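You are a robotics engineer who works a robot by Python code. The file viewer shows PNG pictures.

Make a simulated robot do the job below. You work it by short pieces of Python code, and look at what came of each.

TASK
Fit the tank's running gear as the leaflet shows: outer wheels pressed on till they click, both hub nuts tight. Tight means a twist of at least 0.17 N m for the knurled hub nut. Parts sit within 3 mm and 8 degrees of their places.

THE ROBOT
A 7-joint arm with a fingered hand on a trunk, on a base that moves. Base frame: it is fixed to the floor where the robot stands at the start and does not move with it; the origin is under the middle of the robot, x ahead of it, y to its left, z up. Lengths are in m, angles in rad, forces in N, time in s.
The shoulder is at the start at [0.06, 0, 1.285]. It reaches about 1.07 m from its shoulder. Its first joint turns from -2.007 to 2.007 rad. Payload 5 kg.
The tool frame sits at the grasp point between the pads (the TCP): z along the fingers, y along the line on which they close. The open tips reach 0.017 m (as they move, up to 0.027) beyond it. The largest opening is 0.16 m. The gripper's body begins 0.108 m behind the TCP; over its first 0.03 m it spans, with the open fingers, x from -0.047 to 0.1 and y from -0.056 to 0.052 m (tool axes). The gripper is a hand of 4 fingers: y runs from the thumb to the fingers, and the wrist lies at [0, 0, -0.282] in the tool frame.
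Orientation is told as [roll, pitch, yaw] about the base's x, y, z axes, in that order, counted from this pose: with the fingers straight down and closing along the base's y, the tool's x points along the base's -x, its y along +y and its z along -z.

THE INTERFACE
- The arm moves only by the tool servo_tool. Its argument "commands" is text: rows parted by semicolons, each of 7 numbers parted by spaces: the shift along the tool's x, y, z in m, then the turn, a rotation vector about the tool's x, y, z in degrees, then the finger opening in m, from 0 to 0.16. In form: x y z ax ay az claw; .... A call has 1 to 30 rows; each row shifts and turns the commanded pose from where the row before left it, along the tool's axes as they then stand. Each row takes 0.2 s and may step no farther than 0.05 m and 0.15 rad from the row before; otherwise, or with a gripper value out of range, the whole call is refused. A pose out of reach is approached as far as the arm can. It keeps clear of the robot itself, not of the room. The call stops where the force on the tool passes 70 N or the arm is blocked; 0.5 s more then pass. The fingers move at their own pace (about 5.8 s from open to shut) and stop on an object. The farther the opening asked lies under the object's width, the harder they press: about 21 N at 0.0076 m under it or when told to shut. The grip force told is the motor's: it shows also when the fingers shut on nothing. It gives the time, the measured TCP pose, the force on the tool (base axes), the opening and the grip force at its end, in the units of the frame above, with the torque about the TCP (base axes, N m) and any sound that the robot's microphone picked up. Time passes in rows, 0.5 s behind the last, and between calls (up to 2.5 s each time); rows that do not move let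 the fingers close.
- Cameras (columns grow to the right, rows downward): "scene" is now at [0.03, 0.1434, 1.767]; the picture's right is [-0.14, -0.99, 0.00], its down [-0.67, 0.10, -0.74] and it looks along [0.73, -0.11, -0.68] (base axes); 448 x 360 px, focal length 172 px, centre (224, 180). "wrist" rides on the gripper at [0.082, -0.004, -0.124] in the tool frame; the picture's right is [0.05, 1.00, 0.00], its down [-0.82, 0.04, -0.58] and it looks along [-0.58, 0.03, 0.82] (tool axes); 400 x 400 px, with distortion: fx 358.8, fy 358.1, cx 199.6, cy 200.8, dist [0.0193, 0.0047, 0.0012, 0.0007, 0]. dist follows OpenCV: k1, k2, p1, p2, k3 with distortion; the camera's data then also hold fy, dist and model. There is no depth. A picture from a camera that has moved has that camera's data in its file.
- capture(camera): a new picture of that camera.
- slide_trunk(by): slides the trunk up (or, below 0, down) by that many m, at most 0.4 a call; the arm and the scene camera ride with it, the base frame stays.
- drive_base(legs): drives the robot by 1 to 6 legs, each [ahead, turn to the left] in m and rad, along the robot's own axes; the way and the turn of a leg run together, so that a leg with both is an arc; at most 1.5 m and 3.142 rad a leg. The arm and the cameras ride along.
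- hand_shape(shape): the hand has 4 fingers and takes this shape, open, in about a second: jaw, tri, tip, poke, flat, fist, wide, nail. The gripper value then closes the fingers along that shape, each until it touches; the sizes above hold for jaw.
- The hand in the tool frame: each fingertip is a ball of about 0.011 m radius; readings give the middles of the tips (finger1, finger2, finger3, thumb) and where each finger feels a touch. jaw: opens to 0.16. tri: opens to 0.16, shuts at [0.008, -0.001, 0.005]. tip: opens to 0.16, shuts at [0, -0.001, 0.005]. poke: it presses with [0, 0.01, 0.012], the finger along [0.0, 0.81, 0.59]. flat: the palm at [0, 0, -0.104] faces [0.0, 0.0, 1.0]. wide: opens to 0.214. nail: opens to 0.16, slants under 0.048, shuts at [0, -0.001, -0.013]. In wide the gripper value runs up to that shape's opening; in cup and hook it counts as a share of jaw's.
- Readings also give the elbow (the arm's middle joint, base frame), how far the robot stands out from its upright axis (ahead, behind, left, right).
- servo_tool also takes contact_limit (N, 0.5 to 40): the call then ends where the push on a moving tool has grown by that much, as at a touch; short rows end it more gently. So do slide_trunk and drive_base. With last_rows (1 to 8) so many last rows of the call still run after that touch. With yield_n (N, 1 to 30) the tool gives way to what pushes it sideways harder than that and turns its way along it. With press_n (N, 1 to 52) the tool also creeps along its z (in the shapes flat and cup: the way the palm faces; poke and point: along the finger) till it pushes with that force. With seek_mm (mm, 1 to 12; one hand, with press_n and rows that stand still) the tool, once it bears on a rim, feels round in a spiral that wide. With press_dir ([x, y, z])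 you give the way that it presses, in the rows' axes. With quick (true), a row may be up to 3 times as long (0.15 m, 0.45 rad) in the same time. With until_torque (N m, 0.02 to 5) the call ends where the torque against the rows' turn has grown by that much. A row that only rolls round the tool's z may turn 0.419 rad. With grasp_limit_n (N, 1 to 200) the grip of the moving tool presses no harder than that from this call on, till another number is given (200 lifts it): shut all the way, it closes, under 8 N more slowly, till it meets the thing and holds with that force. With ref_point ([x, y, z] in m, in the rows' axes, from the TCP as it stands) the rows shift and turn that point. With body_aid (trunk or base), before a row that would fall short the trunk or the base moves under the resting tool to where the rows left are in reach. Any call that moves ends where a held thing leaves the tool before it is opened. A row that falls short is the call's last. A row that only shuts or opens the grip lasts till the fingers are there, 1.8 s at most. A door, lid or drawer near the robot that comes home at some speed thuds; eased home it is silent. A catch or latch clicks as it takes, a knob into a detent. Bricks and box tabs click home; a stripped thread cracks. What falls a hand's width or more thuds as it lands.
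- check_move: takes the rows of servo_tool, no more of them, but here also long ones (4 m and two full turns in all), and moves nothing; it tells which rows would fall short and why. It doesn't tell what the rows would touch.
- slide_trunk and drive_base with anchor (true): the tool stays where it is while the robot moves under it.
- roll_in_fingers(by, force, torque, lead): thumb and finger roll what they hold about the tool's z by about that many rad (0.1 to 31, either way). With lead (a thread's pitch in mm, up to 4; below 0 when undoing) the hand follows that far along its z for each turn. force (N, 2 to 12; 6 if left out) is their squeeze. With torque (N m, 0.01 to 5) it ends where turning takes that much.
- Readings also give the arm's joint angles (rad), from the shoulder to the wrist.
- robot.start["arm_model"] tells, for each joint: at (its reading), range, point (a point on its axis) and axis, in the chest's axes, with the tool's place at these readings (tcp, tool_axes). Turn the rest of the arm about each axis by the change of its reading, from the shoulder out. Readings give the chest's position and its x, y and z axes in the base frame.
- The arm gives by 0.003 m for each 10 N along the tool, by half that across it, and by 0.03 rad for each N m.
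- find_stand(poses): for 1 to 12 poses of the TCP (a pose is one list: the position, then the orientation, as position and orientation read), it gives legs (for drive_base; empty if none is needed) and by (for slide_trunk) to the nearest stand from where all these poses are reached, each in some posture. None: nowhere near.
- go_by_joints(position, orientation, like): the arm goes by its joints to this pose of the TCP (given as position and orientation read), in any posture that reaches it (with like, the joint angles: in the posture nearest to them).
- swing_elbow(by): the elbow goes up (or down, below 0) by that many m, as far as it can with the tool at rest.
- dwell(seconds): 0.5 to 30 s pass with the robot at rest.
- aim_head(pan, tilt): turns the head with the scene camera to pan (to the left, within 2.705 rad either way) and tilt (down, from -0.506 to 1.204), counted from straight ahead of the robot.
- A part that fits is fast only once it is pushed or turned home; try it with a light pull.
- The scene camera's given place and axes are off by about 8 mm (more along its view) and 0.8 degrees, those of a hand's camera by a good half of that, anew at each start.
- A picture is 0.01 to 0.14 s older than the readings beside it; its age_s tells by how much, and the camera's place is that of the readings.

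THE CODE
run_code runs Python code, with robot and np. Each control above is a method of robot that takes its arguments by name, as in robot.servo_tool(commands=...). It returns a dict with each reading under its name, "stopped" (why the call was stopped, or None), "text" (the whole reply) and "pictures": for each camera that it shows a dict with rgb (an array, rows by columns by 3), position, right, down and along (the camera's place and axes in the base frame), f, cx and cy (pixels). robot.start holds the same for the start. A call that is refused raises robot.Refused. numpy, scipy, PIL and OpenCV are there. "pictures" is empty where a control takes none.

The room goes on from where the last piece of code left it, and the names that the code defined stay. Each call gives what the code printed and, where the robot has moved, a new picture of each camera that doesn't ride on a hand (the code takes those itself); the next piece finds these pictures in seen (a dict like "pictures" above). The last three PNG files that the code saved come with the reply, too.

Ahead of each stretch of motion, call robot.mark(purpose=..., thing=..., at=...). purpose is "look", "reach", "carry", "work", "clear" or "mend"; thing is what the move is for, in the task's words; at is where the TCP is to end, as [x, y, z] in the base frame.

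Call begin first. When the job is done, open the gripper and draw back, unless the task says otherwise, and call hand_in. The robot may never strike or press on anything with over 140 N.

Request:
begin()

```text
The code runs in /workdir/runs/start0.
clock: 0.0
position: [0.4034, -0.323, 1.2402]
orientation: [0.0, 0.001, -0.001]
force: [-0.4, -0.4, 0.5]
ft_torque: [-0.01, 0.03, 0.03]
width: 0.1602
grip_force: 0.1
shape: jaw
fingertips: [[0.0299, 0.0906, 0.0069], [-0.0002, 0.0901, 0.007], [-0.0301, 0.0899, 0.0069], [0.0001, -0.0918, 0.0039]]
joint angles: [1.454, 0.218, 0.789, 1.866, -0.545, 1.328, -2.546]
elbow: [0.1026, -0.1065, 1.6568]
trunk travel left (down, up): [-0.894, 0.096]
robot x, y, heading: [0.0016, 0.0036, 0.002]
stands out: [0.469, 0.302, 0.345, 0.431]
chest position: [-0.0001, 0.0011, 1.2854]
chest axes: [[1.0, 0.0, 0.0], [0.0, 1.0, 0.0], [0.0, 0.0, 1.0]]
head pan, tilt: [-0.145, 0.744]
at 0 s; pictures: scene
```

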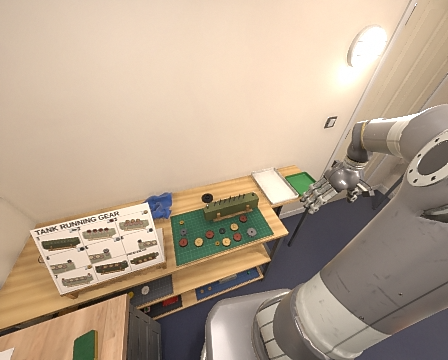

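```python
from PIL import Image
import json
print(robot.start.keys())
print(robot.start['text'])
print(robot.start['arm_model'])
p=robot.capture(camera='scene')
print(p['text'])
s=p['pictures']['scene']
print({k:v for k,v in s.items() if k!='rgb'})
im=Image.fromarray(s['rgb']); im.crop((20,150,320,320)).resize((1500,850),Image.LANCZOS).save('a.png')
p=robot.capture(camera='wrist')
s=p['pictures']['wrist']
print({k:v for k,v in s.items() if k!='rgb'})
Image.fromarray(s['rgb']).resize((800,800),Image.LANCZOS).save('b.png')
```

```text
dict_keys(['stopped', 'text', 'clock', 'position', 'orientation', 'force', 'ft_torque', 'width', 'grip_force', 'shape', 'fingertips', 'joint angles', 'elbow', 'trunk travel left (down, up)', 'robot x, y, heading', 'stands out', 'chest position', 'chest axes', 'head pan, tilt', 'pictures', 'arm_model'])
clock: 0.0
position: [0.4034, -0.323, 1.2402]
orientation: [0.0, 0.001, -0.001]
force: [-0.4, -0.4, 0.5]
ft_torque: [-0.01, 0.03, 0.03]
width: 0.1602
grip_force: 0.1
shape: jaw
fingertips: [[0.0299, 0.0906, 0.0069], [-0.0002, 0.0901, 0.007], [-0.0301, 0.0899, 0.0069], [0.0001, -0.0918, 0.0039]]
joint angles: [1.454, 0.218, 0.789, 1.866, -0.545, 1.328, -2.546]
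elbow: [0.1026, -0.1065, 1.6568]
trunk travel left (down, up): [-0.894, 0.096]
robot x, y, heading: [0.0016, 0.0036, 0.002]
stands out: [0.469, 0.302, 0.345, 0.431]
chest position: [-0.0001, 0.0011, 1.2854]
chest axes: [[1.0, 0.0, 0.0], [0.0, 1.0, 0.0], [0.0, 0.0, 1.0]]
head pan, tilt: [-0.145, 0.744]
{'at': [1.45368, 0.21729, 0.78819, 1.86663, -0.54384, 1.32837, -2.54661], 'range': [[-1.95477, 1.95477], [-0.31416, 2.70526], [-2.56563, 2.56563], [0.03491, 2.56563], [-2.86234, 2.86234], [-2.86234, 2.86234], [-3.00197, 3.00197]], 'point': [[0.06, 0.0, -0.0999], [0.06, 0.0, 0.0001], [0.0629, -0.0248, 0.1134], [0.1007, -0.1066, 0.3718], [0.2042, -0.186, 0.3529], [0.4029, -0.323, 0.238], [0.4029, -0.3231, 0.168]], 'axis': [[0.0, 0.0, -1.0], [0.9931, 0.1169, 0.0], [0.0252, -0.2141, 0.9765], [0.6193, 0.7701, 0.1529], [0.7433, -0.5124, -0.43], [0.7174, 0.4846, -0.5005], [-0.0001, -0.0005, -1.0]], 'slides': [False, False, False, False, False, False, False], 'tcp': [0.4029, -0.3232, -0.0438], 'tool_axes': [[-1.0, 0.0007, 0.0001], [0.0007, 1.0, -0.0005], [-0.0001, -0.0005, -1.0]]}
taken
{'position': array([0.03  , 0.1434, 1.767 ]), 'right': array([-0.1445, -0.9895,  0.    ]), 'down': array([-0.6696,  0.0978, -0.7362]), 'along': array([ 0.7285, -0.1064, -0.6768]), 'f': 171.6, 'cx': 224.0, 'cy': 180.0, 'age_s': 0.138}
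{'position': array([ 0.3208, -0.3285,  1.3633]), 'right': array([-0.0516,  0.9987, -0.0014]), 'down': array([0.8158, 0.0429, 0.5768]), 'along': array([ 0.576 ,  0.0286, -0.8169]), 'f': 358.8, 'cx': 199.6, 'cy': 200.8, 'fy': 358.1, 'dist': array([0.0193, 0.0047, 0.0012, 0.0007, 0.    ]), 'model': 'radial', 'age_s': 0.135}
at 0 s; pictures: a.png, b.png
```

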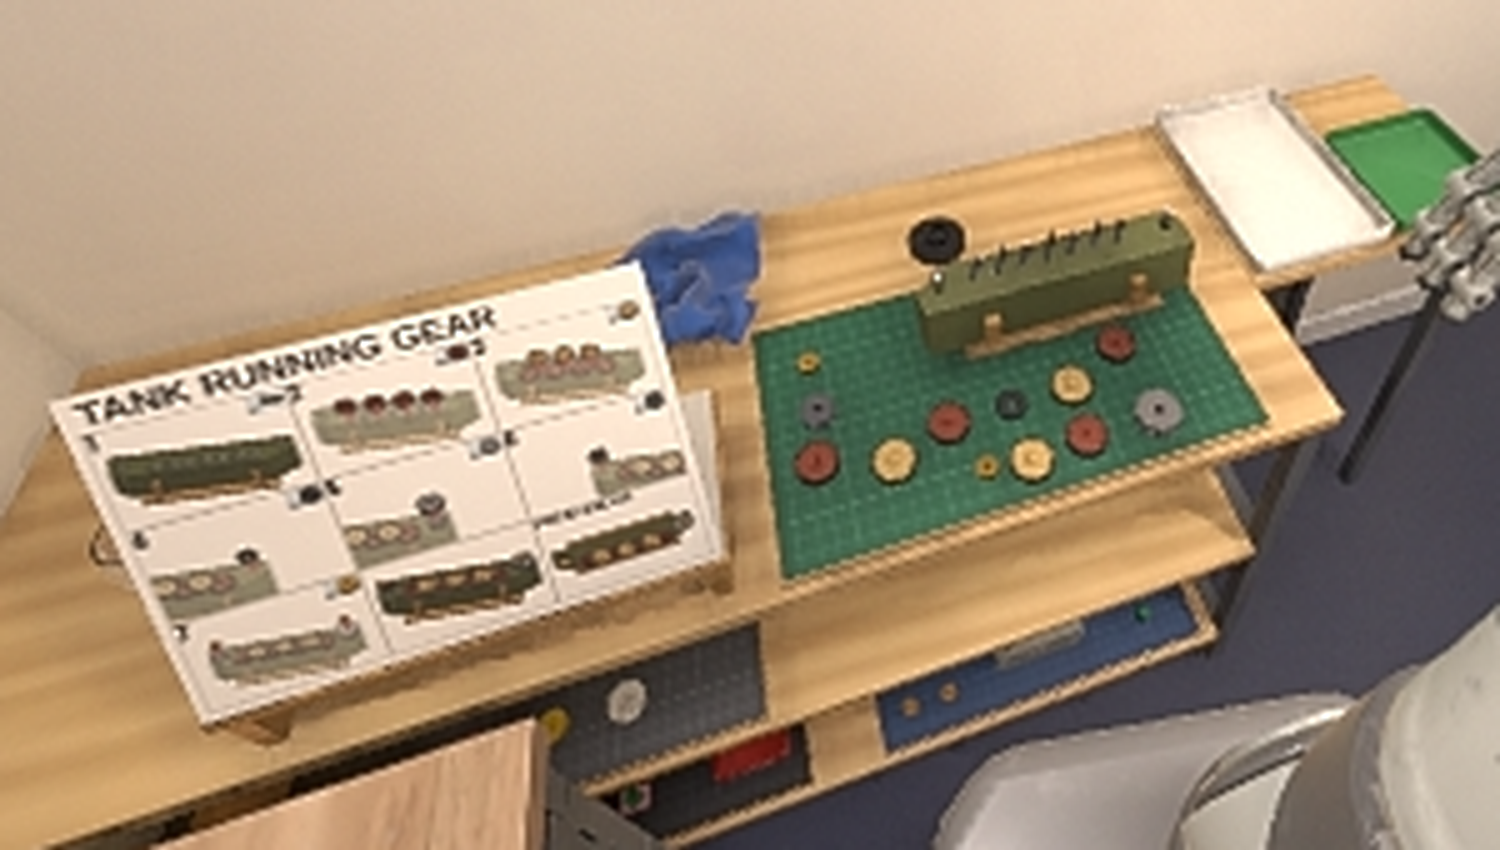

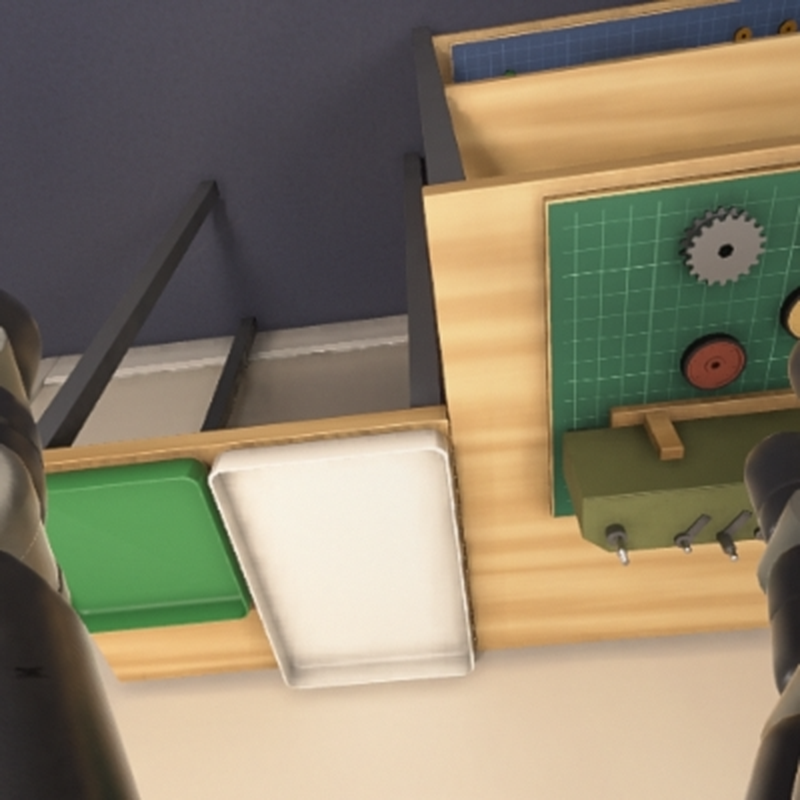

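```python
import cv2
from scipy.spatial.transform import Rotation as Rot
np.set_printoptions(precision=4,suppress=True)
def cap(cam,n=1):
    ps=[robot.capture(camera=cam)['pictures'][cam] for _ in range(n)]
    p=dict(ps[-1]); p['rgb']=np.mean([q['rgb'].astype(float) for q in ps],0).round().astype(np.uint8)
    return p
def ray(p,u,v):
    fy=p.get('fy',p['f'])
    if 'dist' in p:
        K=np.array([[p['f'],0,p['cx']],[0,fy,p['cy']],[0,0,1]])
        x,y=cv2.undistortPoints(np.array([[[u,v]]],float),K,np.array(p['dist'],float))[0,0]
    else: x,y=(u-p['cx'])/p['f'],(v-p['cy'])/fy
    d=x*np.array(p['right'])+y*np.array(p['down'])+np.array(p['along'])
    return np.array(p['position'],float),d/np.linalg.norm(d)
def onz(p,u,v,z):
    o,d=ray(p,u,v); return o+d*(z-o[2])/d[2]
def proj(p,X):
    X=np.atleast_2d(np.array(X,float))-np.array(p['position'])
    M=np.linalg.inv(np.array([p['right'],p['down'],p['along']]).T)
    c=X@M.T; x=c[:,0]/c[:,2]; y=c[:,1]/c[:,2]
    if 'dist' in p:
        k1,k2,p1,p2,k3=p['dist']; r2=x*x+y*y; q=1+k1*r2+k2*r2*r2+k3*r2**3
        x,y=x*q+2*p1*x*y+p2*(r2+2*x*x), y*q+p1*(r2+2*y*y)+2*p2*x*y
    return np.stack([p['cx']+p['f']*x,p['cy']+p.get('fy',p['f'])*y],1).squeeze()
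def tri(obs):
    A=np.zeros((3,3));b=np.zeros(3);rs=[ray(*o) for o in obs]
    for o,d in rs:
        M=np.eye(3)-np.outer(d,d);A+=M;b+=M@o
    X=np.linalg.solve(A,b)
    return X,[round(float(np.linalg.norm(np.cross(X-o,d))),4) for o,d in rs]
def show(p,name,box=None,sc=3,flip=False):
    im=Image.fromarray(p['rgb'])
    if box: im=im.crop(box)
    im=im.resize((int(im.width*sc),int(im.height*sc)),Image.LANCZOS)
    if flip: im=im.rotate(180)
    im.save(name)
S0=cap('scene',12);W0=cap('wrist',4)
print(tri([(S0,251.6,232),(W0,363,125)]))
print(tri([(S0,20+1116/5,150+342/5),(W0,715/2,365/2)]))
print(tri([(S0,20+1342/5,150+408/5),(W0,424/2,192/2)]))
print(tri([(S0,20+1268/5,150+418/5),(W0,548/2,204/2)]))
show(S0,'a.png',(25,195,175,300),10)
show(S0,'b.png',(160,180,290,275),10)
show(S0,'c.png',None,3)
```

```text
(array([ 0.5176, -0.0876,  0.8866]), [0.0034, 0.0034])
(array([ 0.6179, -0.0622,  0.8798]), [0.0043, 0.0043])
(array([ 0.4923, -0.3017,  0.877 ]), [0.0059, 0.0059])
(array([ 0.4969, -0.2145,  0.8714]), [0.0044, 0.0044])
at 0 s; pictures: a.png, b.png, c.png
```

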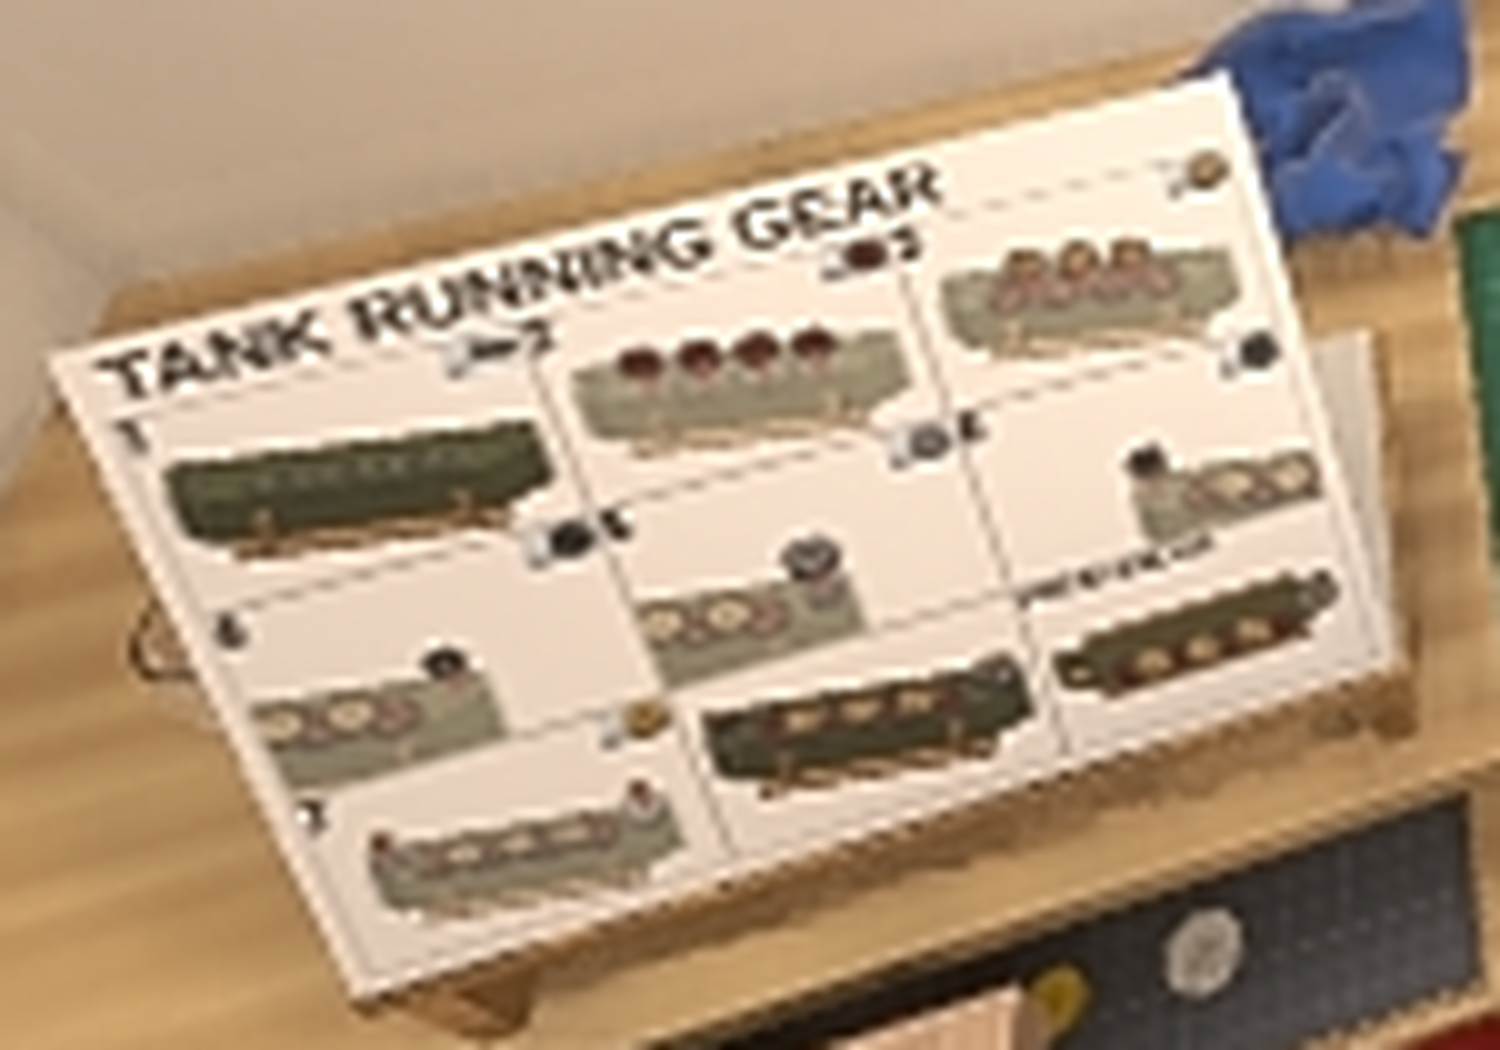

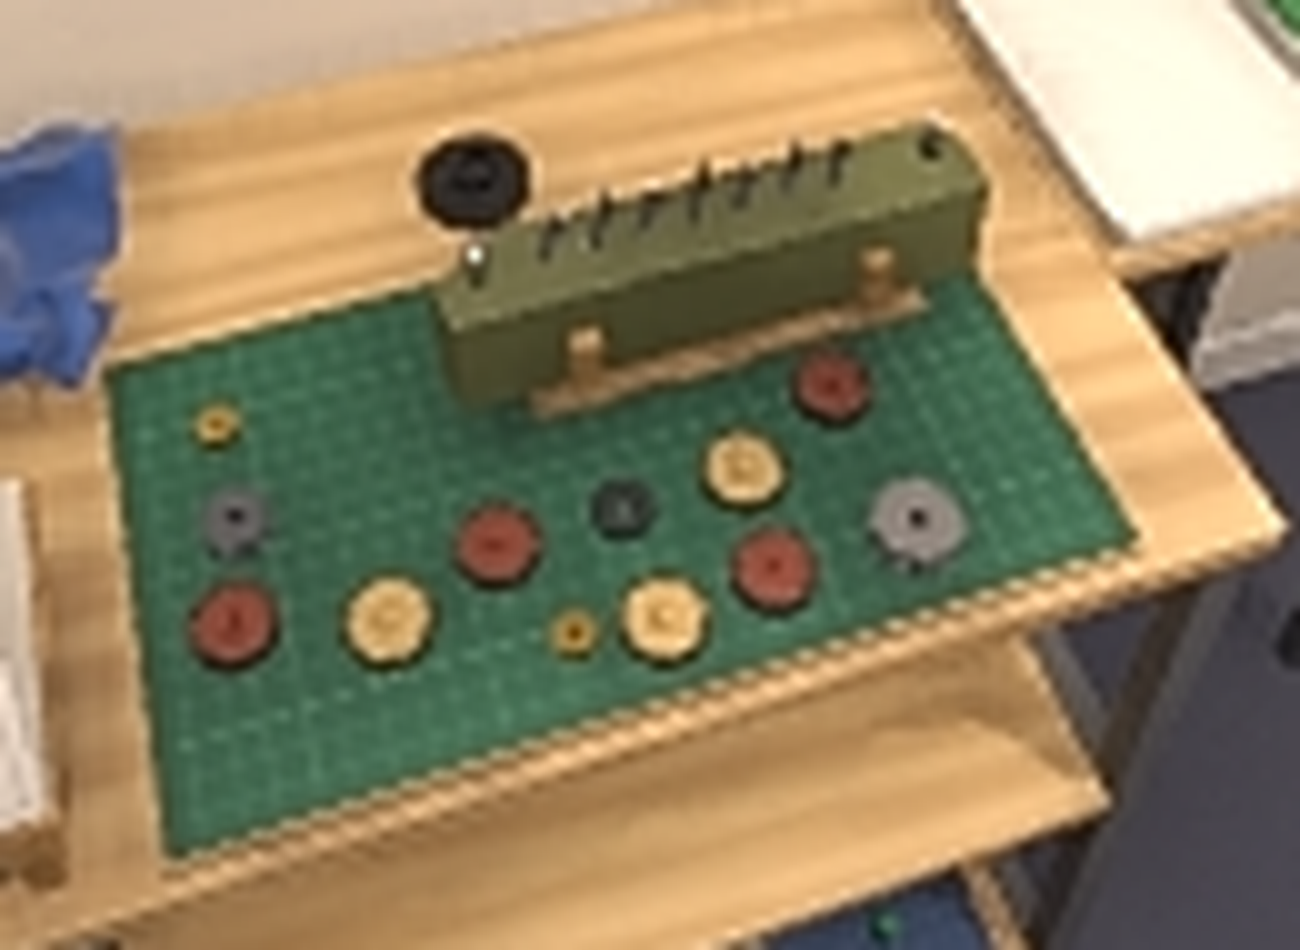

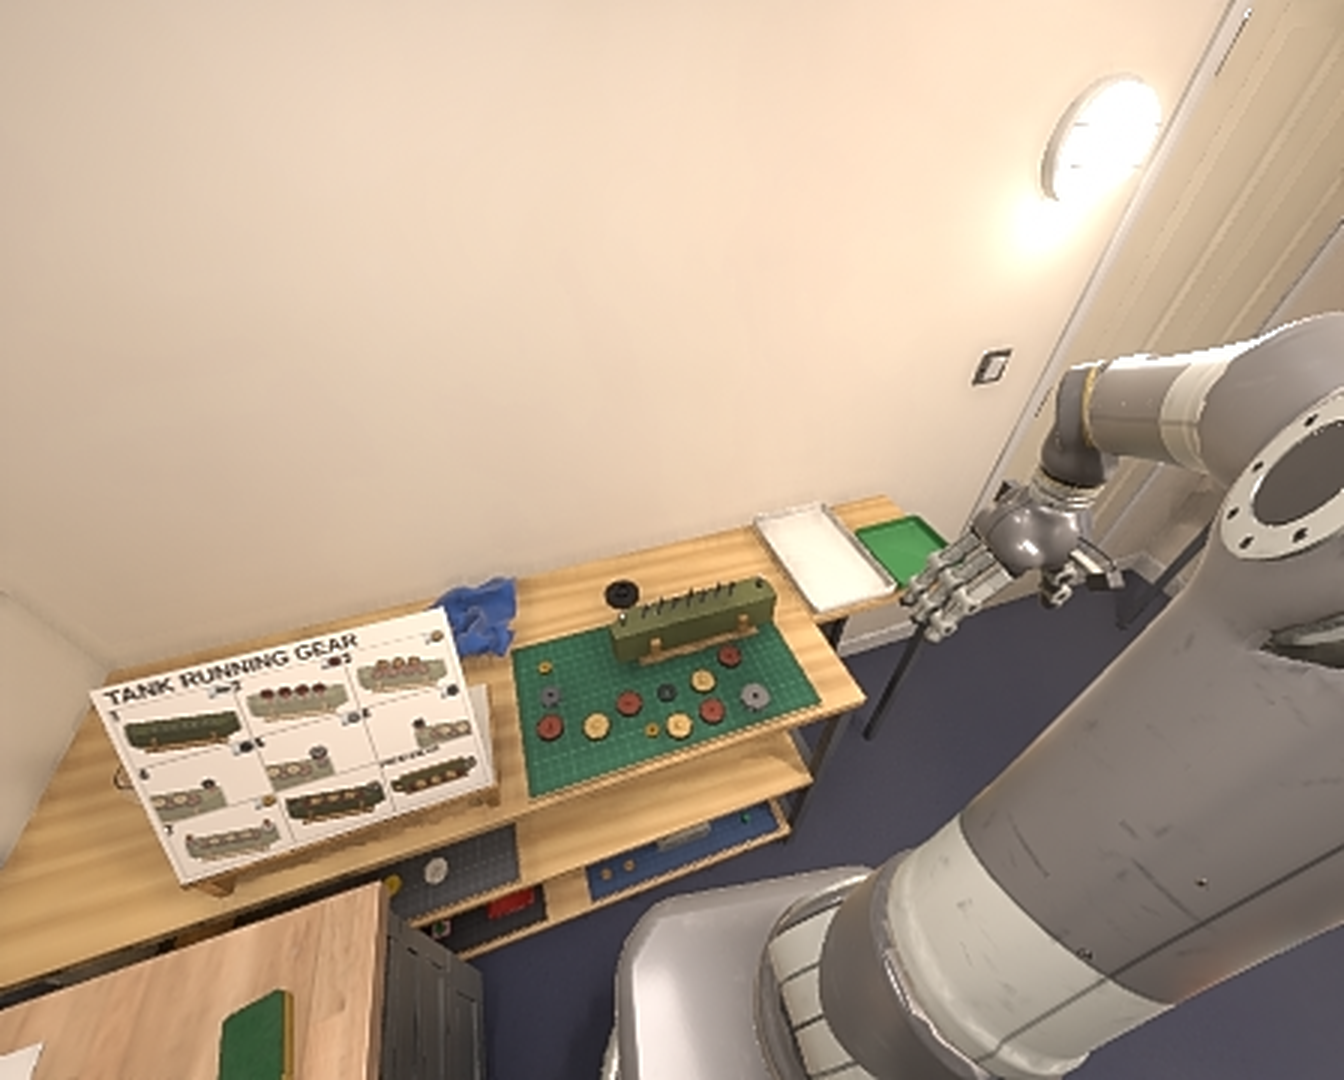

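```python
def sb(x,y): return 160+x/10,180+y/10
rough={}
for n,(x,y) in dict(nutA=(215,422),dgear=(236,516),r1=(233,622),t1=(388,618),r2=(497,541),nutB=(573,632),idler=(622,506),t2=(664,616),t3=(742,466),r3=(773,566),r4=(831,384),gear=(916,518)).items():
    rough[n]=onz(S0,*sb(x,y),0.882); print(n,rough[n])
print(tri([(S0,*sb(930,150)),(W0,616/2,533/2)]))
for n,(x,y) in dict(L=(478,278),R=(930,150)).items(): print(n,onz(S0,*sb(x,y),0.98))
def sa(x,y): return 25+x/10,195+y/10
for z in (0.9,1.0,1.05,1.1):
    print(z,[onz(S0,*sa(*c),z) for c in [(48,355),(1225,70),(1390,660),(355,995)]])
print(onz(S0,382/3,882/3,0.9),onz(S0,382/3,882/3,0.8))
print(onz(S0,520/3,578/3,0.87),onz(S0,750/3,525/3,0.87))
```

```text
nutA [0.6486 0.3113 0.882 ]
dgear [0.5829 0.2971 0.882 ]
r1 [0.5177 0.297  0.882 ]
t1 [0.5078 0.2131 0.882 ]
r2 [0.5455 0.1501 0.882 ]
nutB [0.4852 0.1138 0.882 ]
idler [0.5573 0.0769 0.882 ]
t2 [0.4871 0.0633 0.882 ]
t3 [0.5732 0.0034 0.882 ]
r3 [ 0.5077 -0.0018  0.882 ]
r4 [ 0.6216 -0.0613  0.882 ]
gear [ 0.5253 -0.0889  0.882 ]
(array([ 0.72  , -0.1407,  0.9685]), [0.0041, 0.0041])
L [0.6564 0.1462 0.98  ]
R [ 0.7155 -0.1381  0.98  ]
0.9 [array([0.7044, 1.1547, 0.9   ]), array([0.8249, 0.5338, 0.9   ]), array([0.4219, 0.3853, 0.9   ]), array([0.3413, 0.8127, 0.9   ])]
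1.0 [array([0.6266, 1.0381, 1.    ]), array([0.7332, 0.4888, 1.    ]), array([0.3767, 0.3574, 1.    ]), array([0.3054, 0.7355, 1.    ])]
1.05 [array([0.5877, 0.9798, 1.05  ]), array([0.6874, 0.4663, 1.05  ]), array([0.3541, 0.3434, 1.05  ]), array([0.2874, 0.6969, 1.05  ])]
1.1 [array([0.5488, 0.9214, 1.1   ]), array([0.6415, 0.4437, 1.1   ]), array([0.3315, 0.3295, 1.1   ]), array([0.2695, 0.6583, 1.1   ])]
[0.3015 0.5271 0.9   ] [0.3328 0.5714 0.8   ]
[0.9155 0.3802 0.87  ] [ 1.0239 -0.2113  0.87  ]
at 0 s; pictures: none, as the robot has not moved
```

```python
R0=np.diag([-1.,1,-1])
def Rof(o): return Rot.from_euler('xyz',o).as_matrix()@R0
def Oof(R): return Rot.from_matrix(R@R0).as_euler('xyz')
def Ryaw(deg): return Rof([0,0,np.radians(deg)])
class St: pass
st=St(); st.last=robot.start; st.p=np.array(robot.start['position'],float); st.R=Rof(robot.start['orientation']); st.w=0.16
def brief(r):
    print({k:r.get(k) for k in ['stopped','clock','position','orientation','force','ft_torque','width','grip_force']})
    for k in r:
        if k not in robot.start and k not in('pictures','text'): print('  ',k,r[k])
def rows_from(poses,p0=None,Rr=None):
    p=st.p.copy() if p0 is None else p0; R=st.R.copy() if Rr is None else Rr; out=[]
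    for q,Q,w in poses:
        d=R.T@(q-p); a=np.degrees(Rot.from_matrix(R.T@Q).as_rotvec())
        out.append('%.5f %.5f %.5f %.3f %.3f %.3f %.4f'%(*d,*a,w)); p,R=q,Q
    return '; '.join(out)
def plan(pts,R1=None,w=None,step=0.035,astep=0.12,n=None,ease=True):
    pts=[st.p.copy()]+[np.array(q,float) for q in pts]
    R1=st.R if R1 is None else R1; w=st.w if w is None else w
    P=np.array(pts)
    L=np.r_[0,np.cumsum(np.linalg.norm(np.diff(P,axis=0),axis=1))]
    rv=Rot.from_matrix(st.R.T@R1).as_rotvec()
    if n is None: n=max(1,int(np.ceil(L[-1]/step)),int(np.ceil(np.linalg.norm(rv)/astep)))
    t=np.arange(1,n+1)/n
    s=t-0.22*np.sin(2*np.pi*t)/(2*np.pi) if ease else t
    return [(np.array([np.interp(x*L[-1],L,P[:,i]) for i in range(3)]),st.R@Rot.from_rotvec(rv*x).as_matrix(),w) for x in s]
def sync(r):
    st.last=r; st.p=np.array(r['position'],float); st.R=Rof(r['orientation'])
def run(poses,quiet=False,**kw):
    r=robot.servo_tool(commands=rows_from(poses),**kw); st.last=r
    st.p,st.R,st.w=poses[-1][0].copy(),poses[-1][1].copy(),poses[-1][2]
    if r['stopped']: sync(r)
    if not quiet: brief(r)
    return r
def chk(poses): print(robot.check_move(commands=rows_from(poses))['text'])
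# leaflet look pose
camT=np.array([0.082,-0.004,-0.124])
Rl=Rot.from_euler('ZY',[32,-17],degrees=True).as_matrix()@R0
pl=np.array([0.21,0.42,1.29])-Rl@camT
print(pl,Rl@np.array([-0.58,0.03,0.82]))
chk([(np.array([0.42,-0.04,1.20]),Ryaw(10),0.16),(np.array([0.40,0.19,1.18]),Ryaw(16),0.16),(pl,Rl,0.16)])
```

```text
[0.3051 0.4842 1.1954] [ 0.6578  0.4464 -0.6146]
every row is in reach
fingertips at the last pose, as now bent (base frame): [[0.234, 0.546, 1.18], [0.258, 0.561, 1.189], [0.283, 0.577, 1.198], [0.354, 0.407, 1.192]]
at 0 s; pictures: scene
```

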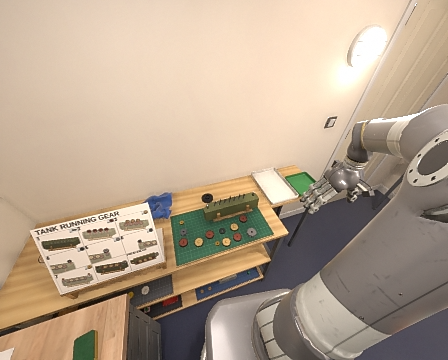

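```python
robot.mark(purpose='look',thing='leaflet',at=pl.tolist())
run(plan([[0.44,-0.03,1.20]],Ryaw(10),step=0.04,astep=0.12))
W1=cap('wrist',4)
run(plan([[0.42,0.17,1.19]],Ryaw(15),step=0.04))
W2=cap('wrist',4)
run(plan([pl],Rl,step=0.04))
W3=cap('wrist',6)
show(W1,'a.png',None,3,True);show(W2,'b.png',None,3,True);show(W3,'c.png',None,3,True)
print(st.last['text'])
```

```text
{'stopped': None, 'clock': 2.1, 'position': [0.4404, -0.0306, 1.2009], 'orientation': [-0.001, -0.001, 0.172], 'force': [0.7, -0.3, -0.5], 'ft_torque': [0.0, -0.01, -0.01], 'width': 0.1602, 'grip_force': 0.0}
   joints allow a turn about the tool's z of [5.411, -0.698]
{'stopped': None, 'clock': 3.9, 'position': [0.4187, 0.1691, 1.19], 'orientation': [0.001, -0.002, 0.259], 'force': [0.4, -0.4, -0.8], 'ft_torque': [0.02, 0.0, 0.0], 'width': 0.1602, 'grip_force': 0.1}
   joints allow a turn about the tool's z of [4.538, -1.92]
{'stopped': None, 'clock': 6.4, 'position': [0.3049, 0.4837, 1.1944], 'orientation': [-0.001, -0.295, 0.557], 'force': [0.2, -0.3, 0.7], 'ft_torque': [0.02, -0.02, -0.01], 'width': 0.1602, 'grip_force': 0.0}
   joints allow a turn about the tool's z of [3.84, -2.443]
clock: 6.4
position: [0.3049, 0.4837, 1.1944]
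orientation: [-0.001, -0.295, 0.557]
force: [0.2, -0.3, 0.7]
ft_torque: [0.02, -0.02, -0.01]
width: 0.1602
grip_force: 0.0
shape: jaw
fingertips: [[0.0299, 0.09, 0.0067], [0.0005, 0.0901, 0.0052], [-0.0311, 0.0901, 0.0062], [0.0001, -0.0918, 0.0039]]
joint angles: [-0.307, 0.4, 1.058, 1.939, -1.005, 1.047, -0.681]
elbow: [0.2094, 0.0837, 1.6344]
joints allow a turn about the tool's z of: [3.84, -2.443]
trunk travel left (down, up): [-0.894, 0.096]
robot x, y, heading: [0.0016, 0.0036, 0.002]
stands out: [0.376, 0.302, 0.593, 0.345]
chest position: [-0.0001, 0.0012, 1.2858]
chest axes: [[1.0, 0.0, 0.0], [0.0, 1.0, -0.0001], [0.0, 0.0001, 1.0]]
head pan, tilt: [-0.145, 0.744]
at 6 s; pictures: scene, a.png, b.png, c.png
```

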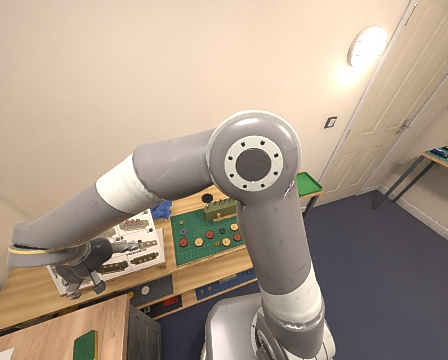

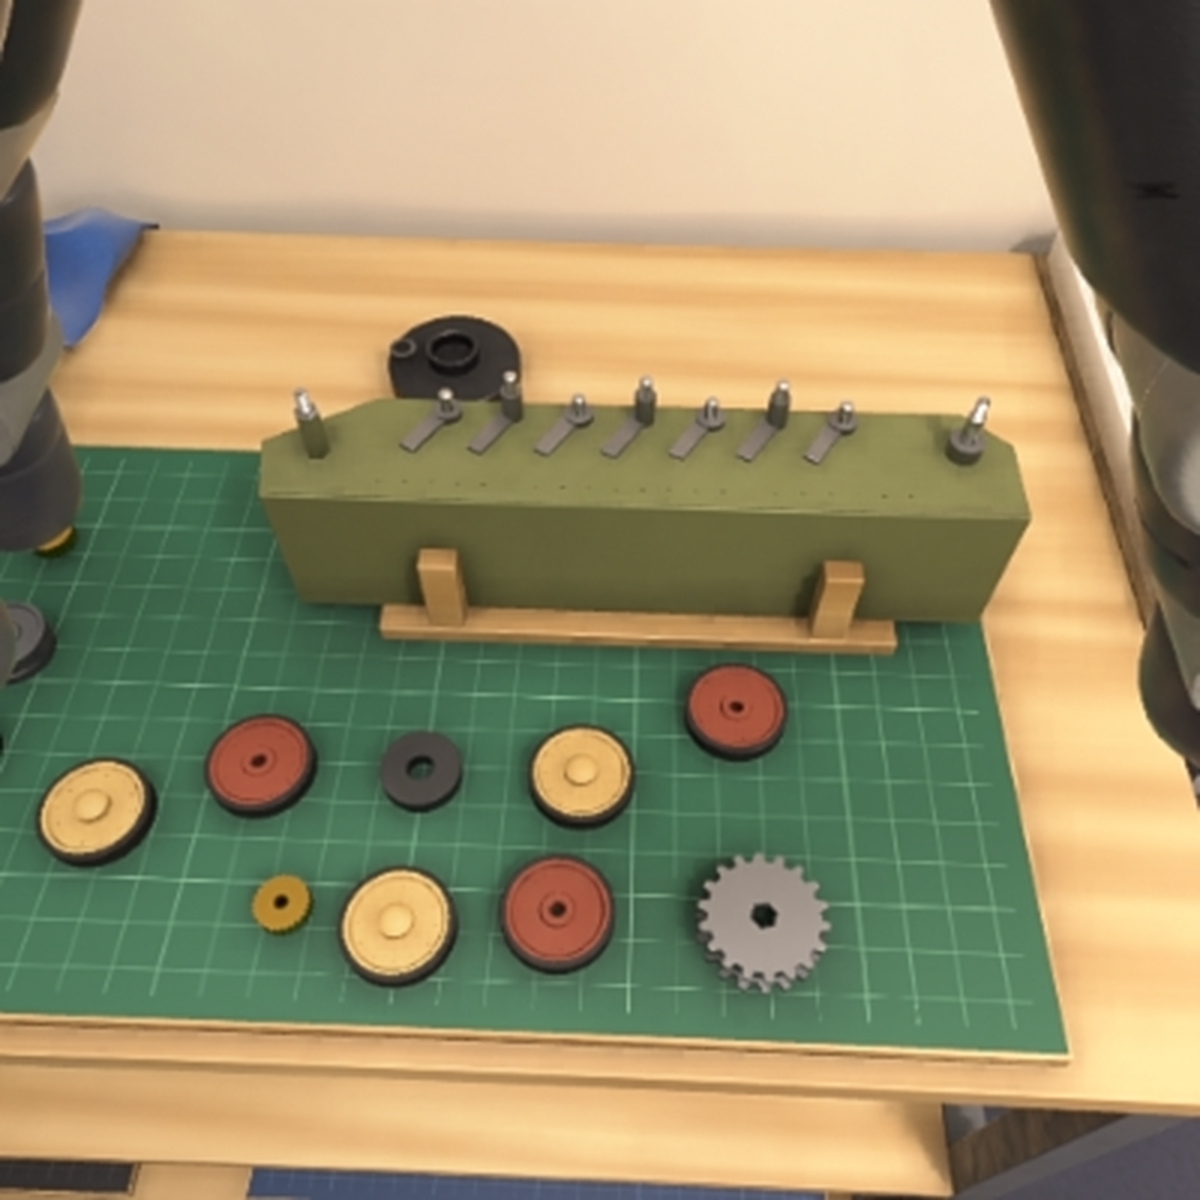

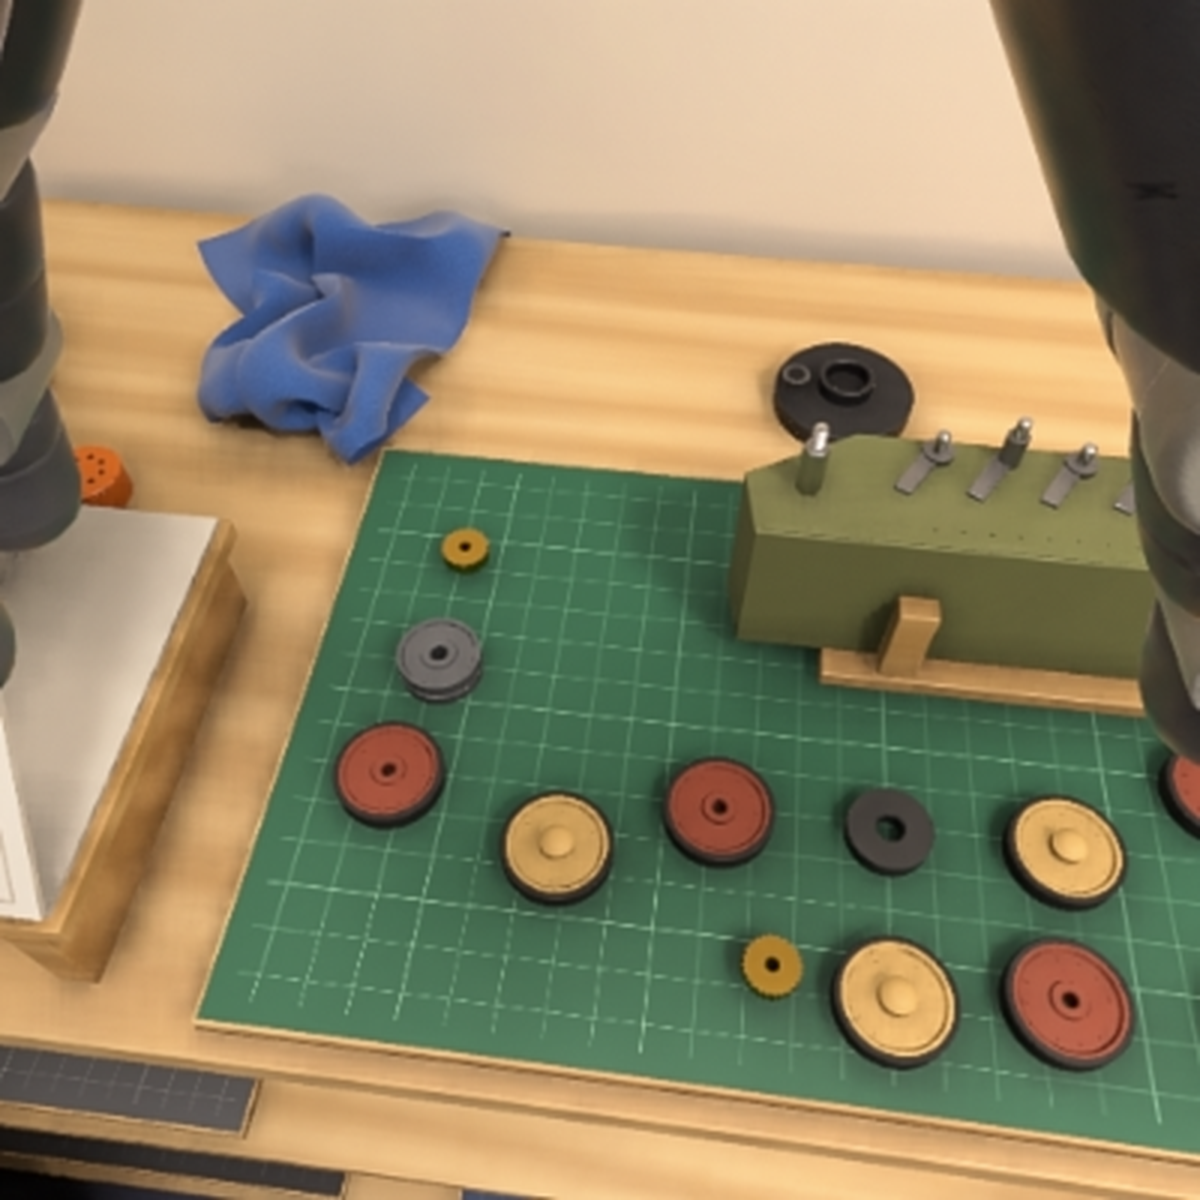

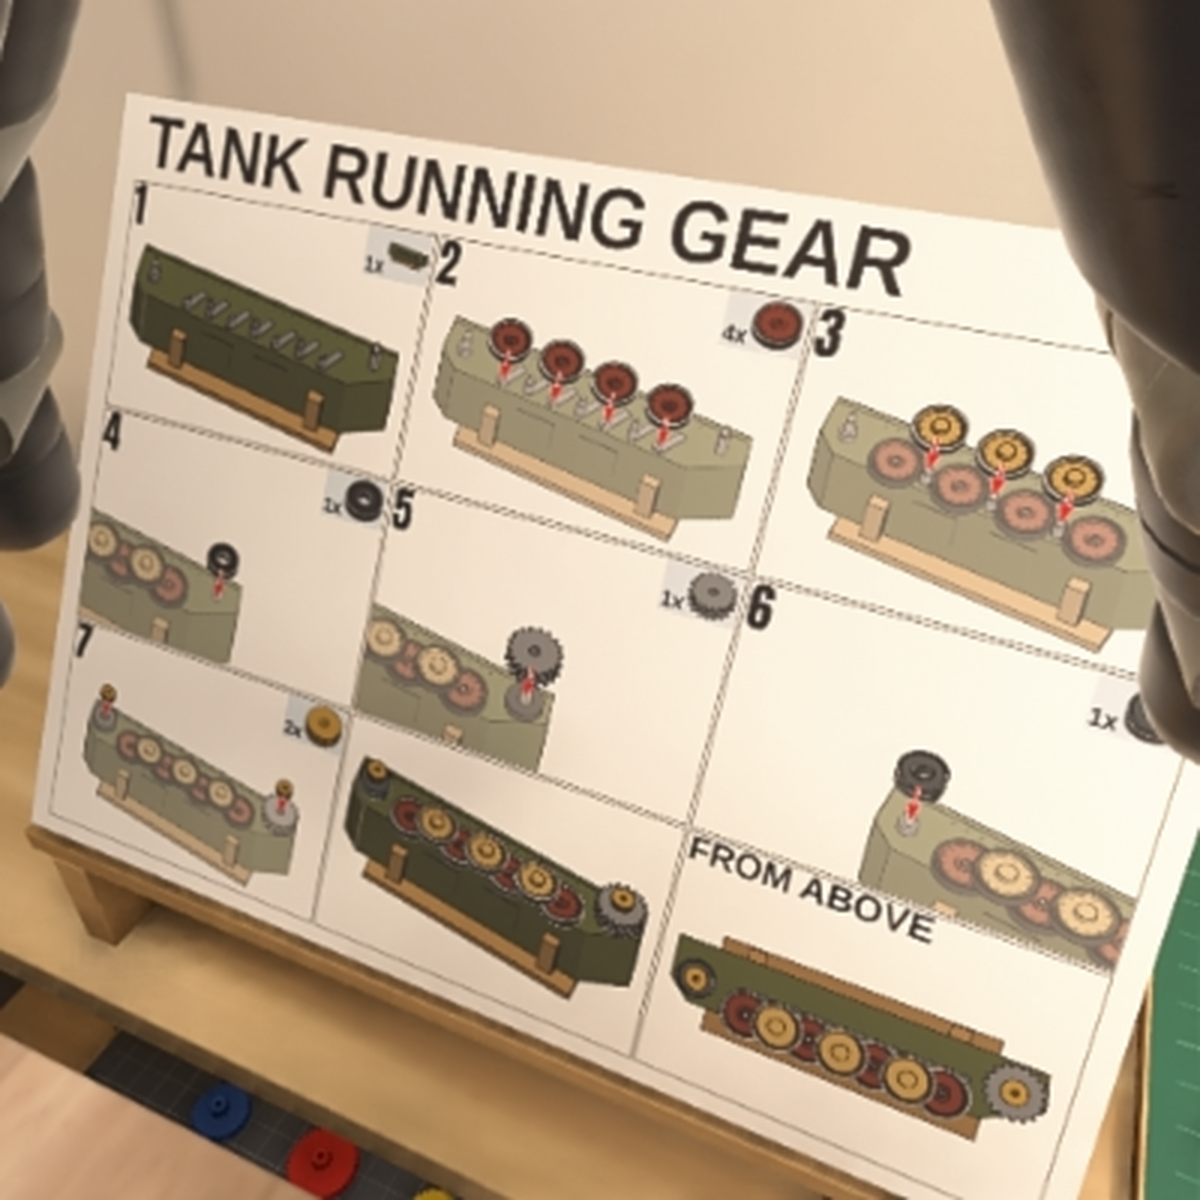

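```python
def showf(p,name,box,sc):
    # box in flipped-image px (0..400)
    im=Image.fromarray(p['rgb']).rotate(180).crop(box)
    im.resize((int(im.width*sc),int(im.height*sc)),Image.BICUBIC).save(name)
showf(W3,'a.png',(20,60,270,270),6)
showf(W3,'b.png',(105,200,400,400),5)
showf(W1,'c.png',(80,110,350,180),6)
```

```text
at 6 s; pictures: a.png, b.png, c.png
```

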